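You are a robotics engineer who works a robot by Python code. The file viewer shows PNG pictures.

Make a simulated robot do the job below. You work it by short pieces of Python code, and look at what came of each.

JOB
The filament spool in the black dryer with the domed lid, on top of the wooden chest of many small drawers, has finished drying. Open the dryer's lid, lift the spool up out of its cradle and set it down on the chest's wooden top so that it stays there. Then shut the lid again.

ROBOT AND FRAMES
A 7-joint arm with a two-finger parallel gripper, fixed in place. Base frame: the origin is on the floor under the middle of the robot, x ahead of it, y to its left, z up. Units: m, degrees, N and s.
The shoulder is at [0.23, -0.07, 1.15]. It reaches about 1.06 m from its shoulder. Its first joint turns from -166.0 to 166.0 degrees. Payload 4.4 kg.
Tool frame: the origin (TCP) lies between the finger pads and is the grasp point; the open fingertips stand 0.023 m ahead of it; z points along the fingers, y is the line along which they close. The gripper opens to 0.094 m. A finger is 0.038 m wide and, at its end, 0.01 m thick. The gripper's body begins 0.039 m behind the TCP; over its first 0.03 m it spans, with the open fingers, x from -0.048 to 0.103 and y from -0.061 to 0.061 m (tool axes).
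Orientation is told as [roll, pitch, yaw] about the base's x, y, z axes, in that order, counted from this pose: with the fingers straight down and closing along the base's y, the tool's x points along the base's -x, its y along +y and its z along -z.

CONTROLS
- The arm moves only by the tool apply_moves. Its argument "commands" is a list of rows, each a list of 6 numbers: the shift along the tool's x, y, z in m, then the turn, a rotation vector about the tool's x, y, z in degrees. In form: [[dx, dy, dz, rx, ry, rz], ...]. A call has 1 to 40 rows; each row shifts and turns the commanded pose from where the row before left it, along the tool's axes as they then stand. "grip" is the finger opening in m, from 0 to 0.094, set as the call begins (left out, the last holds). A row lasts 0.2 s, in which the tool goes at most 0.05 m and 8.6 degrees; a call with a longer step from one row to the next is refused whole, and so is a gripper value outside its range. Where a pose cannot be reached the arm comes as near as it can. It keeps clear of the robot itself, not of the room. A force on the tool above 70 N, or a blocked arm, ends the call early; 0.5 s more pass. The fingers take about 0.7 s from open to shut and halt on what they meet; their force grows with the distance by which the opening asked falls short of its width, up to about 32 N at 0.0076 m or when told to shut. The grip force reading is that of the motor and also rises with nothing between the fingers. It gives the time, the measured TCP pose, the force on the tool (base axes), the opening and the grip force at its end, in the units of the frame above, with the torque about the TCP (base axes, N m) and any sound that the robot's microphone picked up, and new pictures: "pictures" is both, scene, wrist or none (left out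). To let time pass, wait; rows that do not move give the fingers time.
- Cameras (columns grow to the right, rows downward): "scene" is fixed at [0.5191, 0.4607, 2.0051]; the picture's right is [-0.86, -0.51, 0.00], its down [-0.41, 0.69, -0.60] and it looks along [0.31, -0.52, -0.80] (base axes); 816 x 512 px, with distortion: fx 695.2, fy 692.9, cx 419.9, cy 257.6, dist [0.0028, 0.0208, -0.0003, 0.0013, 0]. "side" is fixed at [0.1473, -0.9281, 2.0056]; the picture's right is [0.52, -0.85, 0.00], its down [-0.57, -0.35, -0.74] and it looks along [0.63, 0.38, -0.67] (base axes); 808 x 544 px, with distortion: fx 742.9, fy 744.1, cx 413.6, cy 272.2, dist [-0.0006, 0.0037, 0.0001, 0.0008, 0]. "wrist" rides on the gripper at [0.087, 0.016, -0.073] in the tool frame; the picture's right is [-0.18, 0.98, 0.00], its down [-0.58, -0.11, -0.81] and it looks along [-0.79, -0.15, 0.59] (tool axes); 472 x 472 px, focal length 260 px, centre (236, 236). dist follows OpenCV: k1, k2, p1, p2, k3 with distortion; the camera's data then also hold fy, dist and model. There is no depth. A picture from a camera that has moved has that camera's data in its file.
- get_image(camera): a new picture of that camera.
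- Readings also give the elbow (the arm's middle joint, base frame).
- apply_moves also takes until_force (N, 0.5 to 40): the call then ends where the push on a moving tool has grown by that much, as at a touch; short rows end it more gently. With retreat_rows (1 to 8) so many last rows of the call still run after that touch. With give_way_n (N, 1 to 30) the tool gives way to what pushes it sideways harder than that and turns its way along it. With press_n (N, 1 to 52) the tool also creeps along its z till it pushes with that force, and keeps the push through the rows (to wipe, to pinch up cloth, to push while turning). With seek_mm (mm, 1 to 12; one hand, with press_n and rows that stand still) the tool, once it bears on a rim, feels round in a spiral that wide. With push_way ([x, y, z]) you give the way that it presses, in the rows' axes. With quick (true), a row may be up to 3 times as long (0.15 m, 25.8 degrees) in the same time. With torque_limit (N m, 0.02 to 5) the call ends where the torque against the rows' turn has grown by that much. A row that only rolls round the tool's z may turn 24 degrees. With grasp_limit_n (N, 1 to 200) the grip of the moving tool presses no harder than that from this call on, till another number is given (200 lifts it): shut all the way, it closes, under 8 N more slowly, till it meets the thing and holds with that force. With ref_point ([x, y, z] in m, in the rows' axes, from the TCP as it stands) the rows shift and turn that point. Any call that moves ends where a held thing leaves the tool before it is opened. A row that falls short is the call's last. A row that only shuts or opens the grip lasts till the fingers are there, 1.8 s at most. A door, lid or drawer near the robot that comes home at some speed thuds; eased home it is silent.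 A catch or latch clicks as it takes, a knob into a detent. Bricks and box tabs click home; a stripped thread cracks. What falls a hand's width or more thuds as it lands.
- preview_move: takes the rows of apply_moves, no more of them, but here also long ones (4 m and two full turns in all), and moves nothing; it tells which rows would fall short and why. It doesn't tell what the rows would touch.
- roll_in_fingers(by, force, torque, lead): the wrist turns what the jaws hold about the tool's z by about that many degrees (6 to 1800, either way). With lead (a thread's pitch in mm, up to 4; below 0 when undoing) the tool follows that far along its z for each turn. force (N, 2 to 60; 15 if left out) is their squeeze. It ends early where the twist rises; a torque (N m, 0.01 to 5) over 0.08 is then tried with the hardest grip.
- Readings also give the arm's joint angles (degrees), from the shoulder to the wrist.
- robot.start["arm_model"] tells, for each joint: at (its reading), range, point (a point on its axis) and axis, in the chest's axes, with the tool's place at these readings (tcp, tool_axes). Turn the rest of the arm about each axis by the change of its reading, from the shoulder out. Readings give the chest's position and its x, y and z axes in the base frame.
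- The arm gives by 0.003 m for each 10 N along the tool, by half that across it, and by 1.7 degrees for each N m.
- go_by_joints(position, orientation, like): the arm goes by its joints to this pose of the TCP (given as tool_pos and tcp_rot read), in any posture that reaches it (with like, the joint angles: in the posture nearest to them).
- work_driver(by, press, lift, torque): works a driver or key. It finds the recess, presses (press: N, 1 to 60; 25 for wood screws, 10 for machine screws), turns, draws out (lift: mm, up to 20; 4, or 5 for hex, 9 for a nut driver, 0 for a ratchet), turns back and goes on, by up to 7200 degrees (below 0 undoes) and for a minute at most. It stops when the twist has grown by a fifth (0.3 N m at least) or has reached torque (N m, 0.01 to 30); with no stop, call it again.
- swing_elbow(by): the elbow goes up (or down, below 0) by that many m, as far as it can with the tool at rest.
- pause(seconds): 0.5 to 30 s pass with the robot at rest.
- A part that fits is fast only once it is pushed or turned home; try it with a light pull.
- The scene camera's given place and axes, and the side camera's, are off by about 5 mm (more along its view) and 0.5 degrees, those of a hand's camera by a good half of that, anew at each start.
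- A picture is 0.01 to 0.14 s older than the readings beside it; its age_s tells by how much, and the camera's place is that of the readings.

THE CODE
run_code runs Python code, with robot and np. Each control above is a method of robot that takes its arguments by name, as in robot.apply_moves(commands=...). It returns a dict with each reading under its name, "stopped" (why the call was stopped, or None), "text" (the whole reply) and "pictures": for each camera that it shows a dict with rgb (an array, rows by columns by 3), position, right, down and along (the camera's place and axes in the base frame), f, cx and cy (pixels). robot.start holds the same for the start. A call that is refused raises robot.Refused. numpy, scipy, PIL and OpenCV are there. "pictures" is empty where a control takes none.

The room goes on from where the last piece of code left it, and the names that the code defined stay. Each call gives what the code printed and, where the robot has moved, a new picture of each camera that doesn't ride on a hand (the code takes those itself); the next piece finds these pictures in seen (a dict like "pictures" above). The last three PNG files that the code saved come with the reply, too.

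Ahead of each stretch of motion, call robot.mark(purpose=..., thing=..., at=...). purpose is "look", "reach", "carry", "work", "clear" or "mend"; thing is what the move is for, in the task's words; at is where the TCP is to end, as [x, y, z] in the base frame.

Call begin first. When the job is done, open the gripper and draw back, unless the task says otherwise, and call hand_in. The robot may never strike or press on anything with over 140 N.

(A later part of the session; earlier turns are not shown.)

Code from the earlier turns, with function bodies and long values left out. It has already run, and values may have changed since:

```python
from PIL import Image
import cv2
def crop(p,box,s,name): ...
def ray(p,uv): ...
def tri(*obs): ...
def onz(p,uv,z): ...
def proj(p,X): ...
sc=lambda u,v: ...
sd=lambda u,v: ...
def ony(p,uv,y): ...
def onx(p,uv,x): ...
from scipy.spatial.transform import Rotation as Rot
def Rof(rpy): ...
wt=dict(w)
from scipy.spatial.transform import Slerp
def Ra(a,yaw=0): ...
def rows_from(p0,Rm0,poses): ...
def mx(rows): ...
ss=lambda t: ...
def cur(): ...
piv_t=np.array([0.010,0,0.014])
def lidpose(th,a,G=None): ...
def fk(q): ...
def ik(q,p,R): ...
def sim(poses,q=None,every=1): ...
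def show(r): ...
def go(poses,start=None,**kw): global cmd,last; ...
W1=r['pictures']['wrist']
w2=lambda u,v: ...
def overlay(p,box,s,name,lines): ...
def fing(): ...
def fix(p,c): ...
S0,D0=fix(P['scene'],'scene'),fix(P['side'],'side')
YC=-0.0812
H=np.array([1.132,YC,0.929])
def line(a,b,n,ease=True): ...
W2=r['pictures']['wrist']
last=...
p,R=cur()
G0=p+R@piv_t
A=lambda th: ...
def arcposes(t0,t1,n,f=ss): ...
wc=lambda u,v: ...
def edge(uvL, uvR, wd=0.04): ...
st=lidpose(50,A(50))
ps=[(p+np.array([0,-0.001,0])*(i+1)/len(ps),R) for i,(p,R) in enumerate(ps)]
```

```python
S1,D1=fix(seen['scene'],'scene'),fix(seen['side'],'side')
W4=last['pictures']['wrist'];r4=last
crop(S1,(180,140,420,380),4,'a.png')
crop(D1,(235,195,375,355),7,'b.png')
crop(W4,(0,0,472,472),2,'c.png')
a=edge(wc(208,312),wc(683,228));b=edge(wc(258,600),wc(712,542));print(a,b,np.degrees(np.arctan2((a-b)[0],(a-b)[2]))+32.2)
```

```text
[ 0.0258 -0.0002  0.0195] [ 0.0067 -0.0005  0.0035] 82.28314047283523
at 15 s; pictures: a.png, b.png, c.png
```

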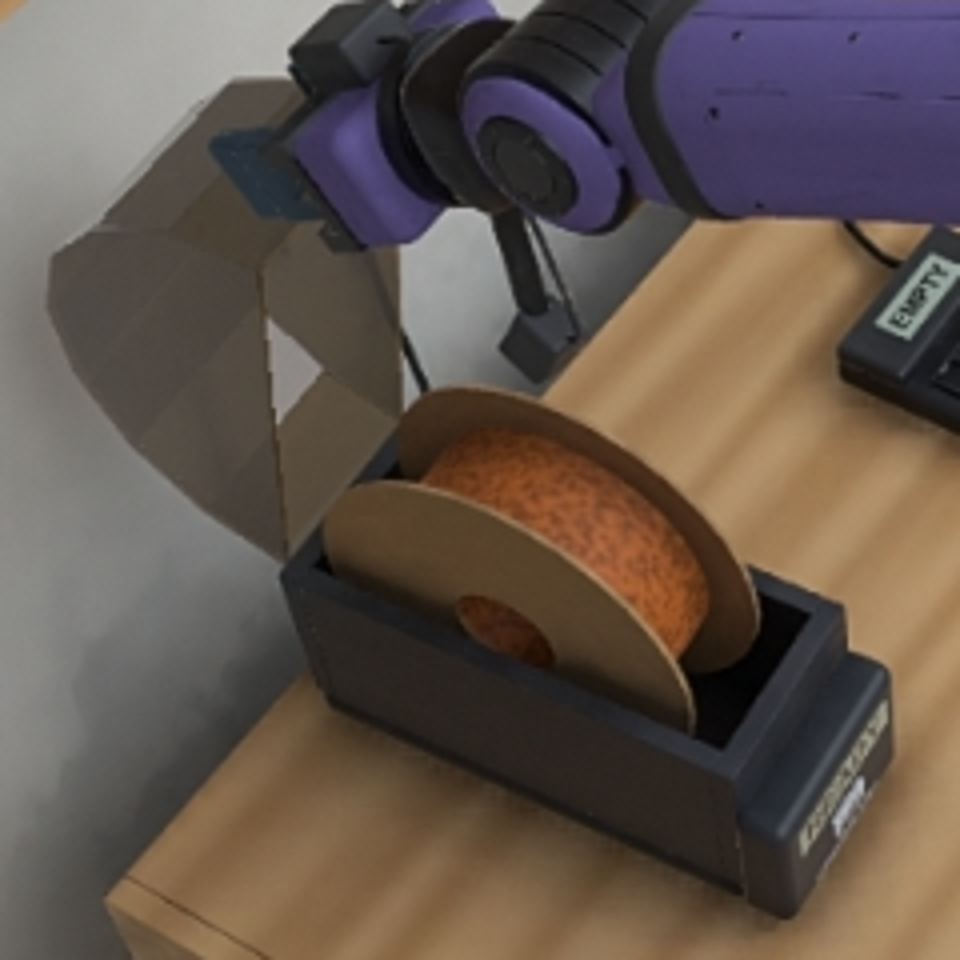

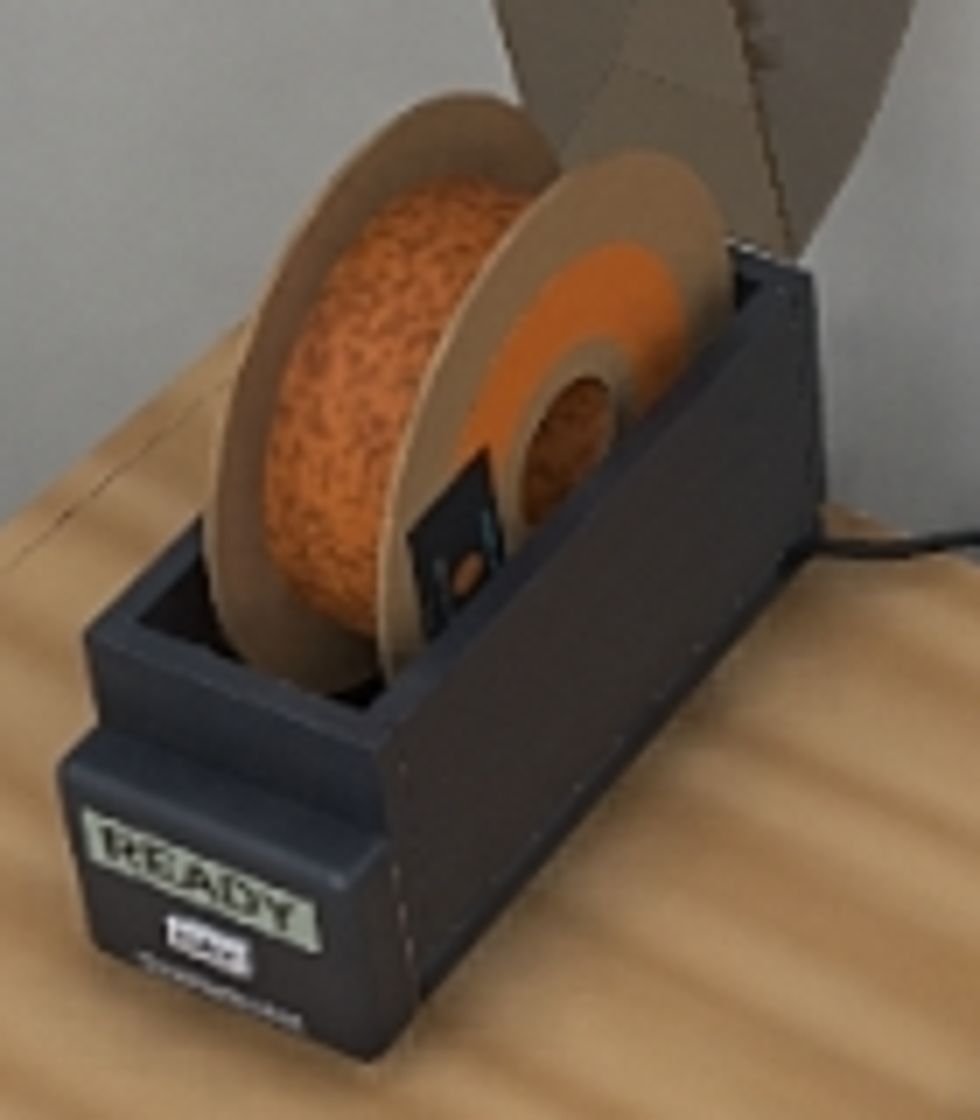

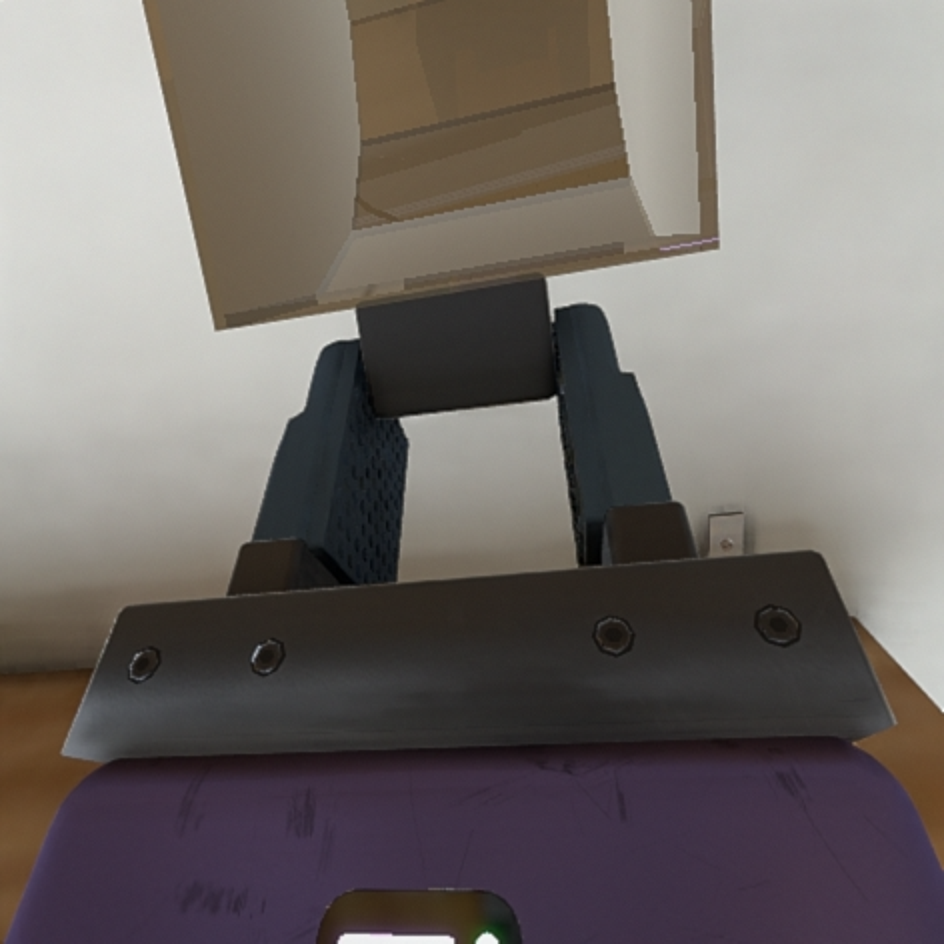

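```python
s4=lambda u,v:(180+u/4-.5,140+v/4-.5)
d7=lambda u,v:(235+u/7-.5,195+v/7-.5)
for k,(a,b) in {'baseFL':(s4(735,778),d7(85,637)),'baseFR':(s4(843,603),d7(378,755)),'innerFL':(s4(722,750),d7(133,620)),'innerFR':(s4(810,613),d7(365,712)),
  'lidFL':(s4(260,266),(200+372/4-.5,90+225/4-.5)),'lidBR':(s4(402,420),d7(795,262)),'botFL':(s4(790,918),d7(92,945))}.items(): print(k,*tri((S1,a),(D1,b)))
print('lidFL',*tri((S1,s4(260,266)),(W4,w2(719,248))))
print('lidFR',*tri((D1,(200+525/4-.5,90+262/4-.5)),(W4,w2(216,331))))
for z in (0.92,0.927):print(z,onz(S1,s4(280,577),z),onz(D1,d7(812,270),z),onz(S1,s4(285,562),z+.003),onz(D1,d7(795,262),z+.003))
def box(x0,x1,y0,y1,z0,z1):
    L=[[(x0,y0,z),(x1,y0,z),(x1,y1,z),(x0,y1,z),(x0,y0,z)] for z in(z0,z1)]
    return L+[[(x,y,z0),(x,y,z1)] for x in(x0,x1) for y in(y0,y1)]
B=box(0.887,1.134,-0.135,-0.027,0.815,0.927)
overlay(S0,(200,200,440,400),4,'a.png',B)
overlay(S1,(200,200,440,400),4,'b.png',B)
overlay(D1,(200,190,380,380),5,'c.png',B)
```

```text
baseFL [ 0.9364 -0.039   0.9251] [0.00030044400278160364, 0.00030044400278172496]
baseFR [ 0.945  -0.1449  0.9237] [0.0008921955763178141, 0.0008921955763180107]
innerFL [ 0.9489 -0.0476  0.9264] [0.0001297880312698815, 0.0001297880312698015]
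innerFR [ 0.9553 -0.1315  0.9253] [0.00023827368353971295, 0.00023827368353984362]
lidFL [ 1.1429 -0.0325  1.157 ] [0.0019428638338520772, 0.0019428638338523322]
lidBR [ 1.1889 -0.1235  0.9295] [0.0004802508141318118, 0.00048025081413165705]
botFL [ 0.9137 -0.0398  0.8116] [0.0003095662016125171, 0.000309566201612536]
lidFL [ 1.1369 -0.0269  1.1681] [0.0002541705932426186, 0.000254170593242675]
lidFR [ 1.1439 -0.1288  1.1668] [0.00164972404940449, 0.0016497240494044284]
0.92 [ 1.1855 -0.0228  0.92  ] [ 1.1983 -0.1234  0.92  ] [ 1.1871 -0.0295  0.923 ] [ 1.1959 -0.1185  0.923 ]
0.927 [ 1.1812 -0.0197  0.927 ] [ 1.1915 -0.1286  0.927 ] [ 1.1828 -0.0263  0.93  ] [ 1.1891 -0.1237  0.93  ]
at 15 s; pictures: a.png, b.png, c.png
```

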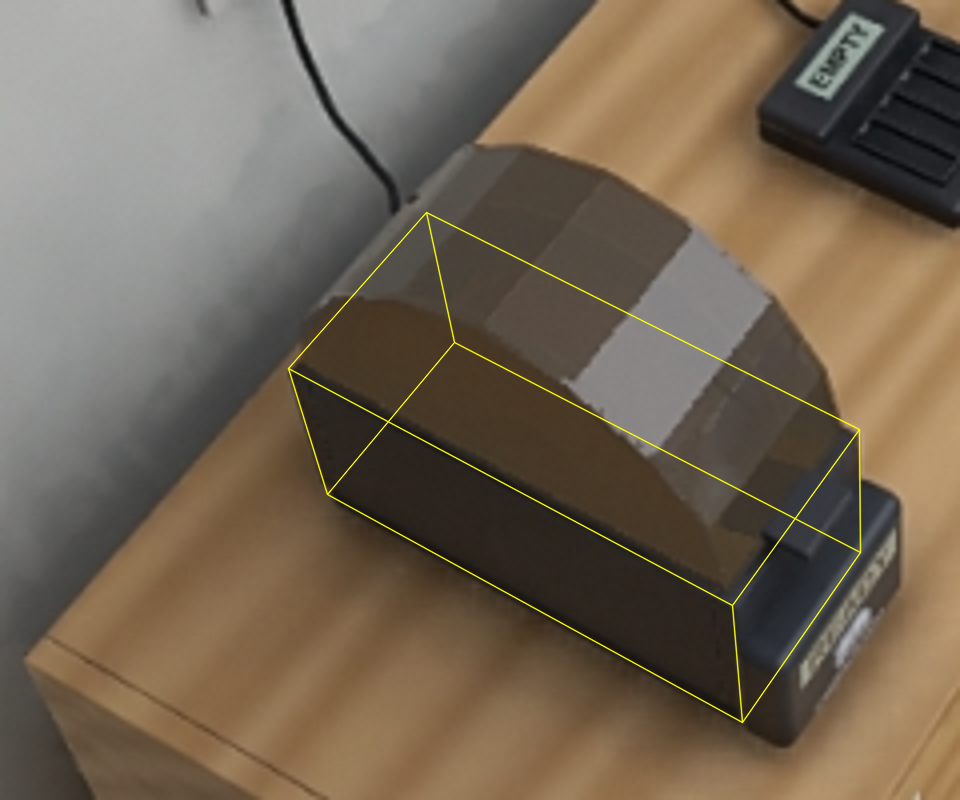

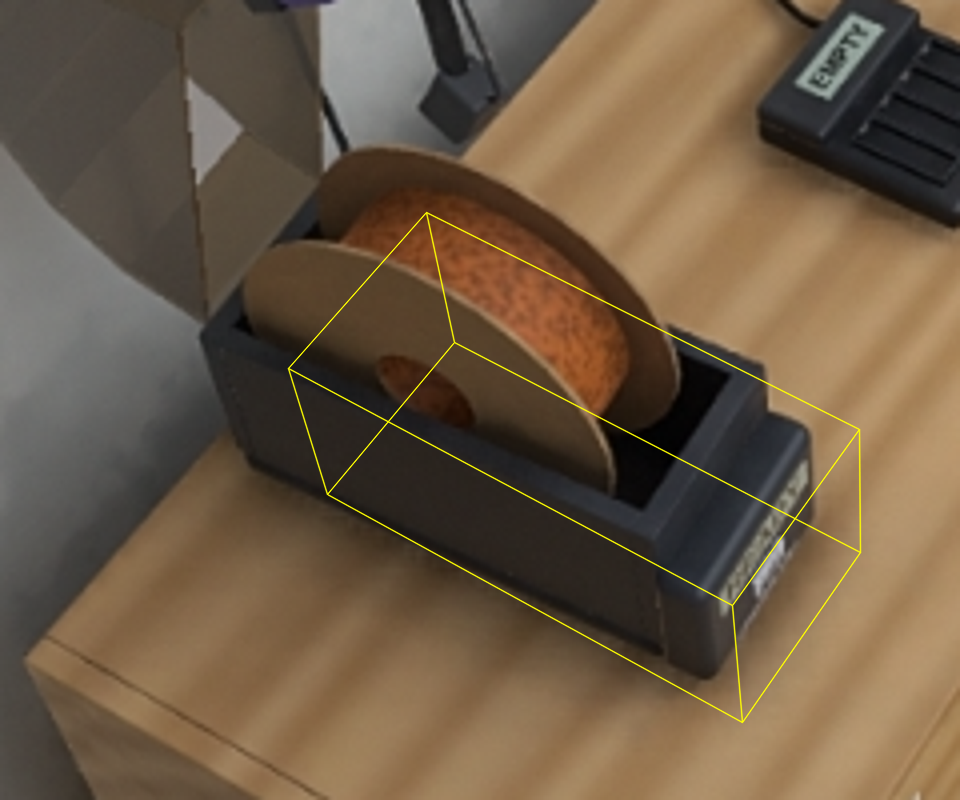

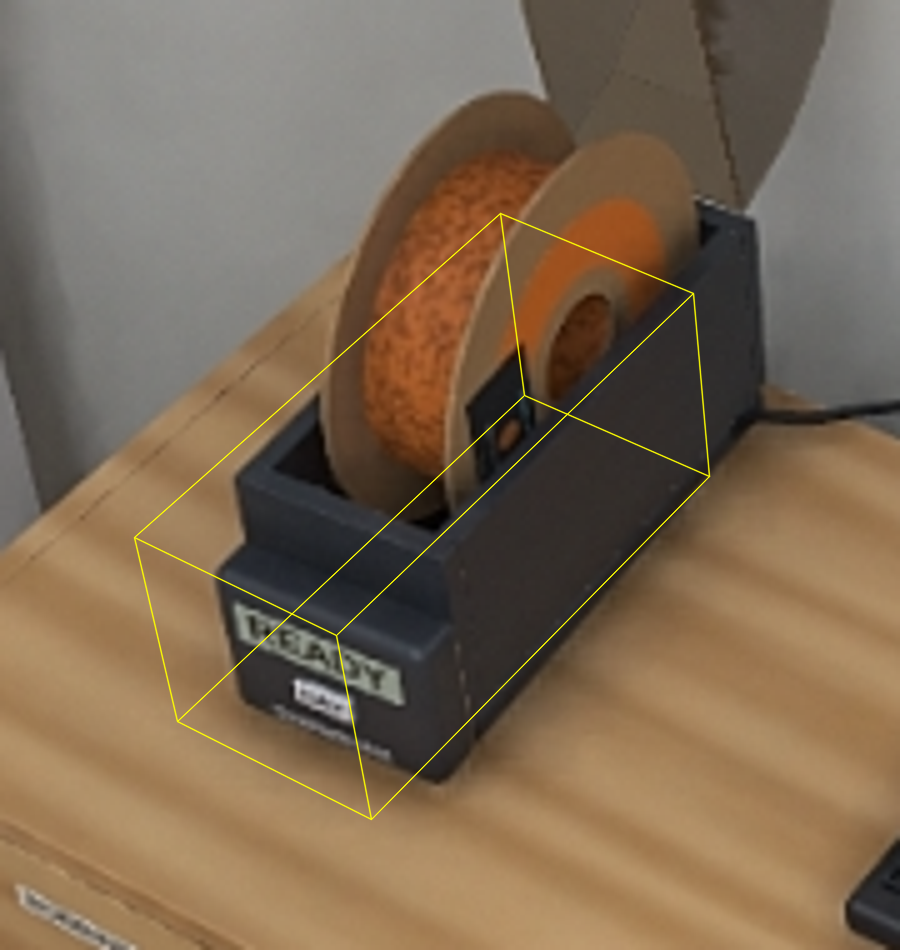

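```python
r=robot.pause(seconds=0.5);show(r)
robot.mark(purpose='clear',thing="the dryer lid's tab",at=list(map(float,cur()[0])))
last=robot.apply_moves(commands=[[0]*6],grip=0.094,pictures='wrist');show(last)
crop(last['pictures']['wrist'],(0,0,472,472),2,'c.png')
S2=fix(robot.get_image(camera='scene')['pictures']['scene'],'scene');D2=fix(robot.get_image(camera='side')['pictures']['side'],'side')
crop(S2,(240,220,410,380),6,'a.png')
crop(D2,(235,195,375,355),7,'b.png')
```

```text
{'stopped': None, 't': 15.7, 'tool_pos': [1.1428, -0.0788, 1.1995], 'tcp_rot': [0.2, -57.8, 0.2], 'ft_force': [-3.9, 0.6, -4.8], 'mean force': [-4.52, 0.73, -4.71], 'wrist_torque': [0.15, 0.07, 0.02], 'finger_gap': 0.0402, 'grasp_force': 8.8, 'joint angles': [1.5, 47.1, 1.5, 68.5, 1.2, 6.4, -2.4], 'elbow': [0.5992, -0.0781, 1.4358]}
{'stopped': None, 't': 17.1, 'tool_pos': [1.1431, -0.0792, 1.1997], 'tcp_rot': [0.5, -57.7, 0.0], 'ft_force': [-0.1, -0.2, -0.2], 'mean force': [-0.36, -0.26, -0.07], 'wrist_torque': [0.01, -0.03, 0.01], 'finger_gap': 0.0939, 'grasp_force': 0.1, 'joint angles': [1.6, 47.2, 1.7, 68.3, 1.1, 6.6, -2.5], 'elbow': [0.6005, -0.0785, 1.4352], "joints allow a turn about the tool's z of": [230.0, -230.0]}
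at 17 s; pictures: scene, side, c.png, a.png, b.png
```

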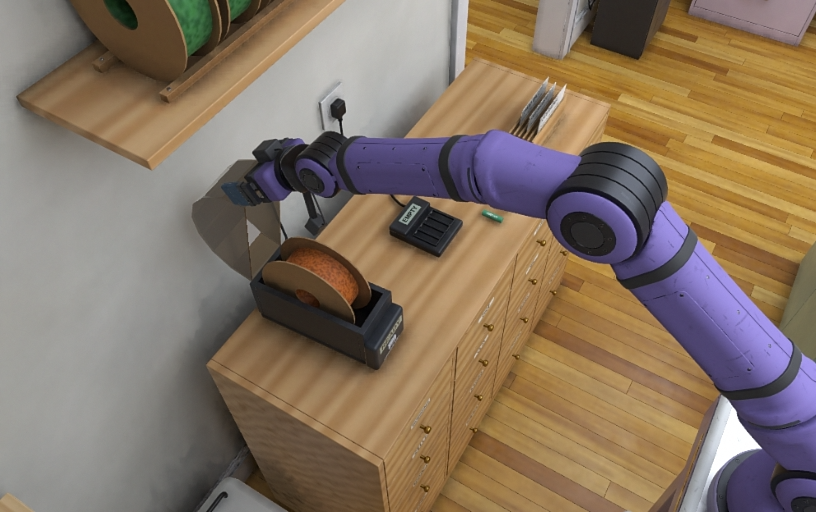

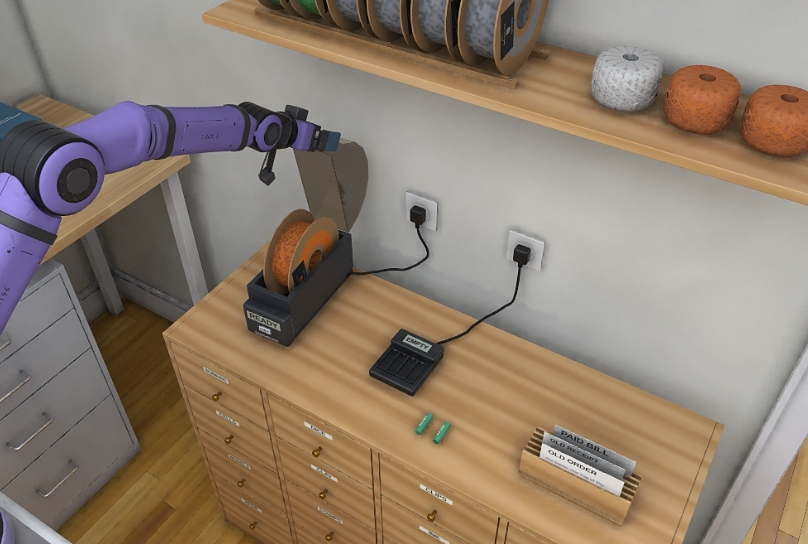

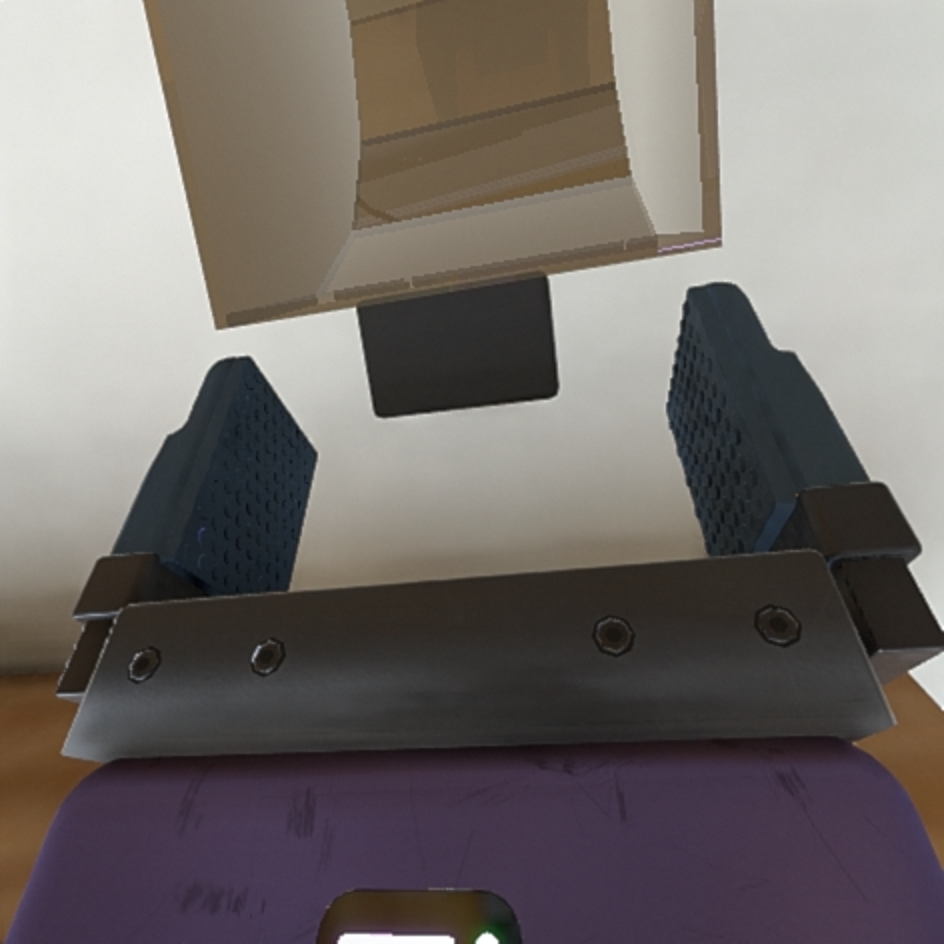

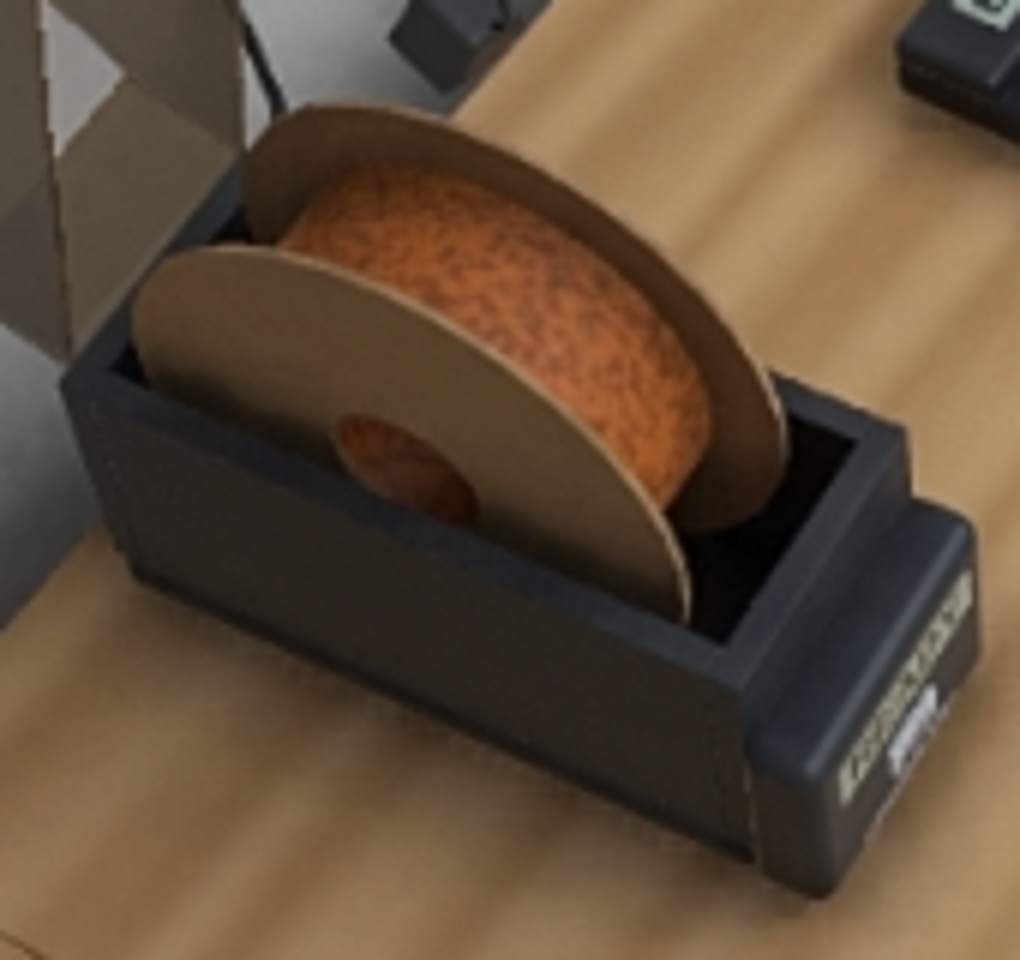

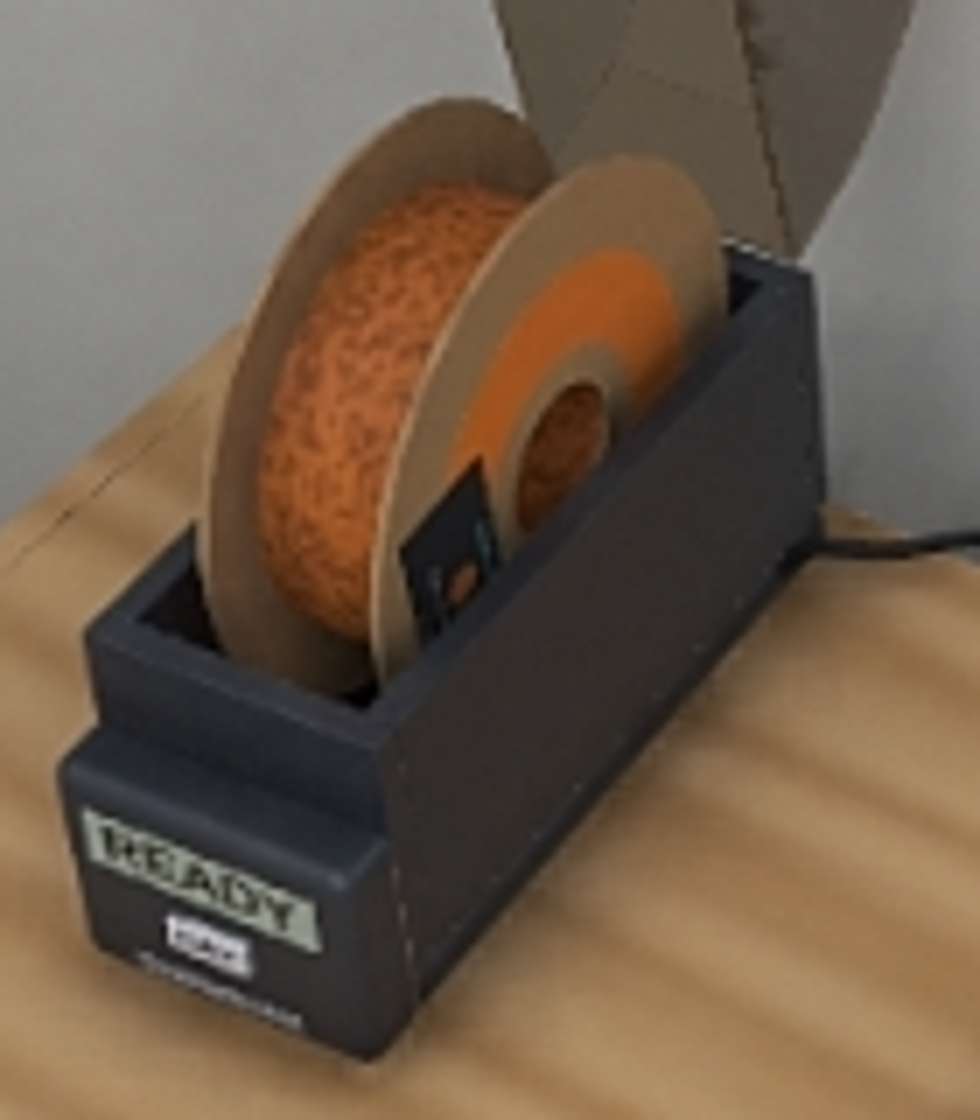

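```python
from scipy.optimize import least_squares
open_pose=cur(); W5=last['pictures']['wrist']
s6=lambda u,v:(240+u/6-.5,220+v/6-.5)
obs=[(S2,s6,1,[(135,310),(160,265),(230,245),(300,256),(400,295),(500,360),(580,430),(650,520),(688,600)]),
(S2,s6,-1,[(250,155),(285,115),(340,103),(420,115),(520,160),(620,225),(710,310),(770,390),(788,450),(770,505),(720,532)]),
(D2,d7,1,[(200,560),(208,450),(248,320),(312,197),(392,117),(450,98),(510,112),(550,165),(230,660)]),
(D2,d7,-1,[(375,620),(383,500),(423,370),(492,247),(562,177),(630,154),(690,180),(722,250)])]
def circ(x,sg,n=720,rad=None):
    c=x[:3];yw=np.radians(x[3]);ax=np.array([-np.sin(yw),np.cos(yw),0]);e=np.array([np.cos(yw),np.sin(yw),0])
    t=np.linspace(0,2*np.pi,n)[:,None]
    return c+sg*x[5]/2*ax+(x[4] if rad is None else rad)*(np.cos(t)*e+np.sin(t)*np.array([0,0,1]))
def res(x,obs):
    out=[]
    for p,f,sg,pts in obs:
        uv=proj(p,circ(x,sg)).astype(np.float32)
        out+=[cv2.pointPolygonTest(uv,tuple(map(float,f(*q))),True) for q in pts]
    return np.array(out)
so=least_squares(res,[1.06,-0.083,0.93,4,0.1,0.063],diff_step=1e-3,args=(obs,));SP=so.x;print(SP,np.abs(so.fun).max())
L=[circ(SP,1,90),circ(SP,-1,90),circ(SP,1,90,0.075),circ(SP,-1,90,0.075),circ(SP,-1.05,90,0.027),circ(SP,1.05,90,0.027)]
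overlay(S2,(240,220,410,380),6,'a.png',L);overlay(D2,(235,195,375,355),7,'b.png',L)
```

```text
[ 1.0717 -0.0814  0.9246  3.9281  0.1001  0.0614] 1.0320029094753982
at 17 s; pictures: a.png, b.png
```

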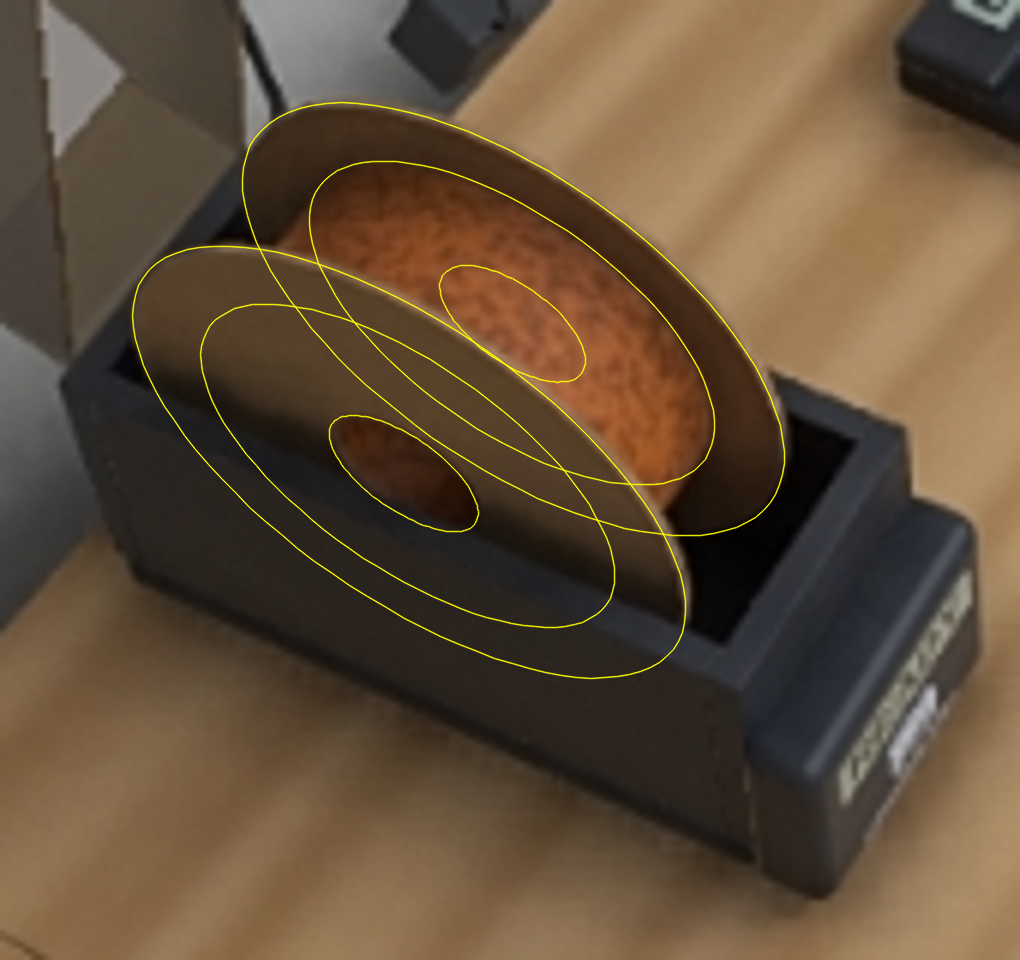

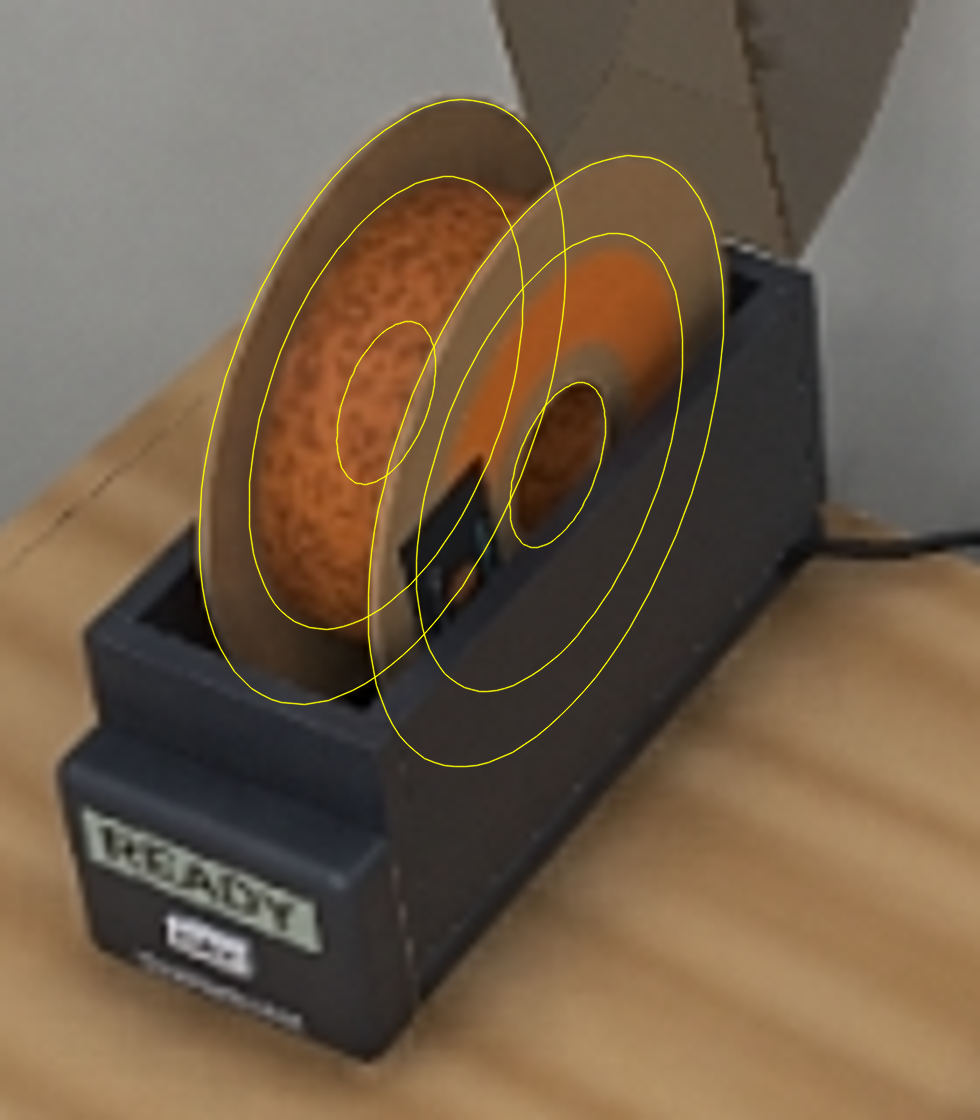

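```python
r=robot.pause(seconds=1.0);print(r['t'],r['mean force'])
S3=fix(robot.get_image(camera='scene')['pictures']['scene'],'scene');D3=fix(robot.get_image(camera='side')['pictures']['side'],'side')
def shift(a,b,box):
    f=lambda p:cv2.cvtColor(p['rgb'],cv2.COLOR_RGB2GRAY).astype(np.float32)[box[1]:box[3],box[0]:box[2]]
    M=np.eye(2,3,dtype=np.float32)
    cc,M=cv2.findTransformECC(f(a),f(b),M,cv2.MOTION_TRANSLATION,(3,100,1e-6),None,3);return M[:,2],round(cc,3)
print(shift(D1,D2,(268,222,312,268)),shift(D2,D3,(268,222,312,268)))
print(shift(S1,S2,(290,245,350,292)),shift(S2,S3,(290,245,350,292)))
def top(p,z=0.813):
    ys=np.arange(0.2,-1.05,-0.001);xs=np.arange(1.25,0.75,-0.001)
    X,Y=np.meshgrid(xs,ys,indexing='ij')
    uv=proj(p,np.stack([X.ravel(),Y.ravel(),np.full(X.size,z)],1)).reshape(*X.shape,2).astype(np.float32)
    im=cv2.remap(p['rgb'],uv[...,0],uv[...,1],cv2.INTER_CUBIC)
    for y in np.arange(0.1,-1.01,-0.1):
        u=int(round((0.2-y)*1000));cv2.line(im,(u,0),(u,500),(255,255,255),1);cv2.putText(im,'%.1f'%y,(u+2,12),0,0.4,(255,255,0))
    for x in np.arange(0.8,1.21,0.1):
        v=int(round((1.25-x)*1000));cv2.line(im,(0,v),(1250,v),(255,255,255),1);cv2.putText(im,'%.1f'%x,(2,v-2),0,0.4,(255,255,0))
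    return im
Image.fromarray(np.vstack([top(S0),top(D3)])).save('a.png')
```

```text
18.1 [-0.11, -0.09, 0.2]
(array([-0.9824,  1.3917], dtype=float32), 0.959) (array([ 0.0253, -0.032 ], dtype=float32), 1.0)
(array([1.4255, 0.474 ], dtype=float32), 0.948) (array([0.0259, 0.0011], dtype=float32), 1.0)
at 18 s; pictures: scene, side, a.png
```

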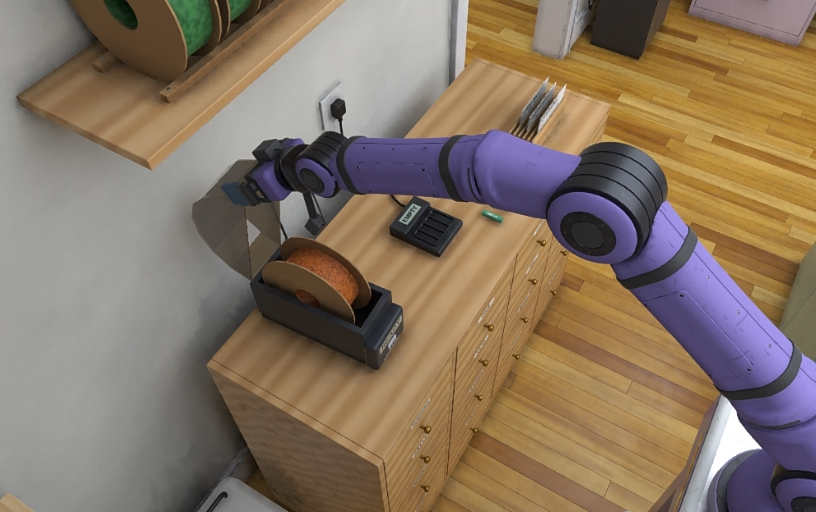

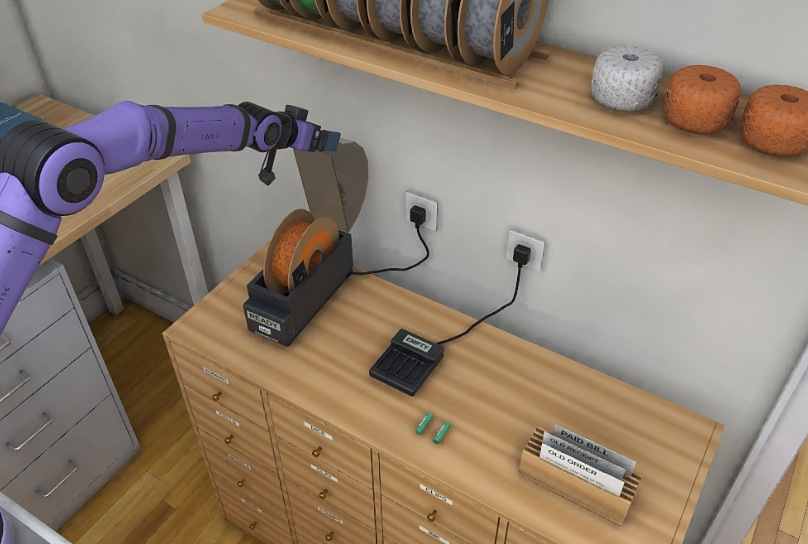

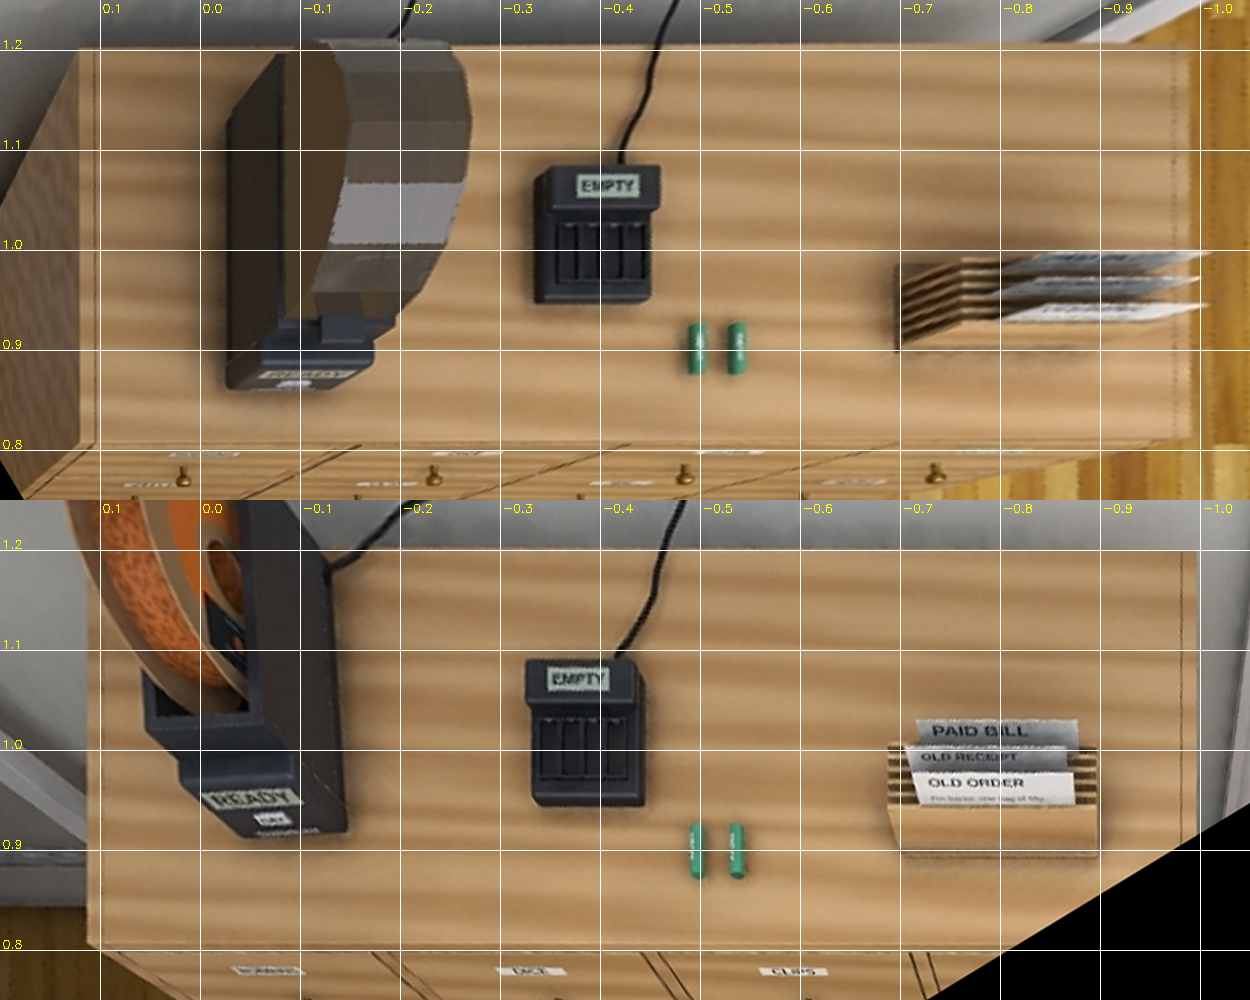

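```python
from math import comb
def bez(Ps,t):
    n=len(Ps)-1;return sum(comb(n,i)*t**i*(1-t)**(n-i)*np.array(p,float) for i,p in enumerate(Ps))
def curve(Ps,Ra_,Rb_,n,r0=0.0,r1=1.0):
    T=np.linspace(0,1,400);C=np.array([bez(Ps,t) for t in T]);L=np.r_[0,np.cumsum(np.linalg.norm(np.diff(C,axis=0),axis=1))];L/=L[-1]
    sl=Slerp([0,1],Rot.from_matrix([Ra_,Rb_]));out=[]
    for i in range(1,n+1):
        s=float(ss(i/n));out.append((bez(Ps,np.interp(s,L,T)),sl(float(np.clip((s-r0)/(r1-r0),0,1))).as_matrix()))
    return out
Rs=Ra(65,4.0);cs=SP[:3].copy();ps_=cs-0.073*Rs[:,2];print(ps_)
p,R=cur()
poses=curve([p,p+[-0.10,0,0.025],ps_-0.13*Rs[:,2],ps_],R,Rs,15,0.1,0.75)
rows=rows_from(p,R,poses);print(mx(rows),robot.preview_move(commands=rows)['text'])
robot.mark(purpose='reach',thing='the filament spool',at=ps_.tolist())
r=go(poses,pictures='wrist')
W6=r['pictures']['wrist']
overlay(W6,(0,0,472,472),2,'a.png',[circ(SP,1,180)[25:85],circ(SP,-1,180)[25:85]])
```

```text
[ 1.0409 -0.0836  0.9908]
(15, np.float64(0.029374391536397725), np.float64(5.0540576009252005)) every row is in reach
{'stopped': None, 't': 21.4, 'tool_pos': [1.0438, -0.0846, 0.9914], 'tcp_rot': [-0.4, -25.6, 4.0], 'ft_force': [-1.4, 0.3, -0.6], 'wrist_torque': [0.01, 0.02, -0.02], 'finger_gap': 0.0939, 'grasp_force': 0.1, 'joint angles': [3.3, 53.3, 3.1, 78.3, -0.6, 22.8, -5.5], 'elbow': [0.6271, -0.0922, 1.3935], "joints allow a turn about the tool's z of": [220.0, -210.0]}
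at 21 s; pictures: scene, side, a.png
```

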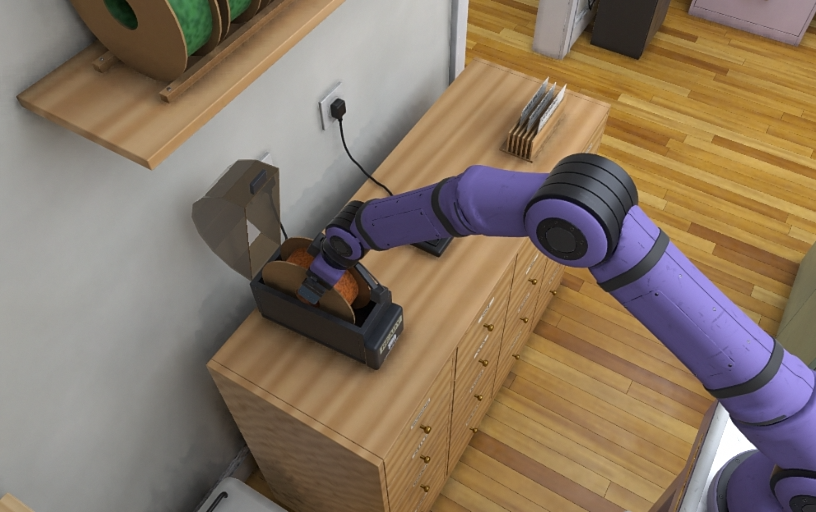

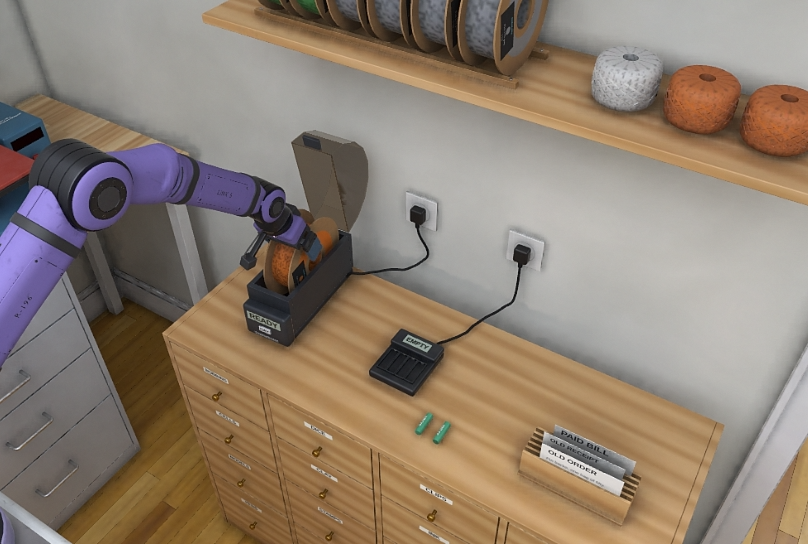

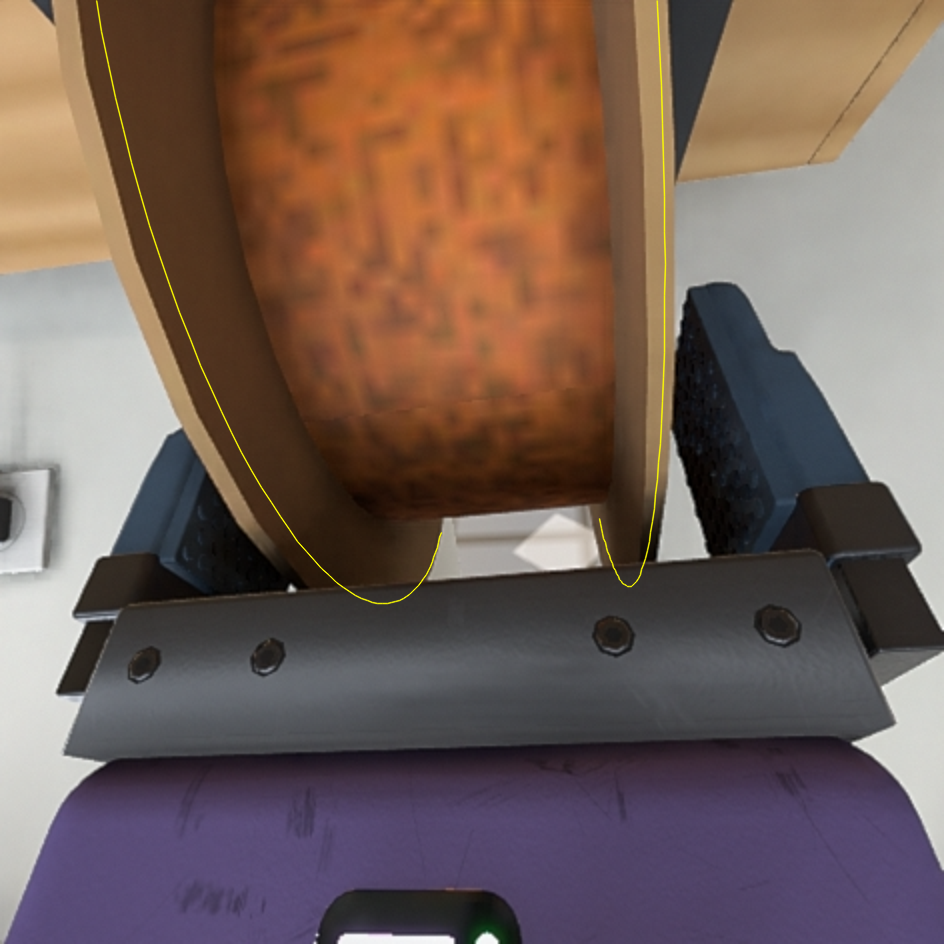

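```python
last=robot.apply_moves(commands=[[0]*6],grip=0.0,grasp_limit_n=200,pictures='wrist');show(last)
W7=last['pictures']['wrist'];grip_pose=cur();rg=last
if 0.055<last['finger_gap']<0.072:
    p,R=cur()
    robot.mark(purpose='carry',thing='the filament spool',at=[0.972,-0.24,0.978])
    ex=np.array([np.cos(np.radians(4)),np.sin(np.radians(4)),0])
    poses=[(p+np.array([0,0,0.135*s])-ex*0.058*s**1.3,R) for s in [float(ss(i/10)) for i in range(1,11)]]
    r=go(poses,pictures='wrist');W8=r['pictures']['wrist']
    Image.fromarray(np.hstack([W7['rgb'],W8['rgb']])).save('a.png')
```

```text
{'stopped': None, 't': 22.5, 'tool_pos': [1.0436, -0.0854, 0.9909], 'tcp_rot': [-0.1, -25.7, 4.2], 'ft_force': [-1.4, 2.2, 1.5], 'mean force': [-0.45, 1.14, 0.49], 'wrist_torque': [0.21, 0.08, 0.08], 'finger_gap': 0.0646, 'grasp_force': 31.8, 'joint angles': [3.7, 53.2, 3.6, 78.5, -0.5, 22.6, -5.9], 'elbow': [0.6271, -0.0927, 1.3936], "joints allow a turn about the tool's z of": [220.0, -210.0]}
{'stopped': None, 't': 24.9, 'tool_pos': [0.9865, -0.0879, 1.1257], 'tcp_rot': [-0.5, -25.3, 4.3], 'ft_force': [-0.1, -0.3, -10.1], 'wrist_torque': [-0.05, 0.28, -0.01], 'finger_gap': 0.0646, 'grasp_force': 32.2, 'joint angles': [4.2, 37.7, 3.6, 87.9, -0.3, 29.2, -5.8], 'elbow': [0.5493, -0.0899, 1.4956], "joints allow a turn about the tool's z of": [220.0, -210.0]}
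at 25 s; pictures: scene, side, a.png
```

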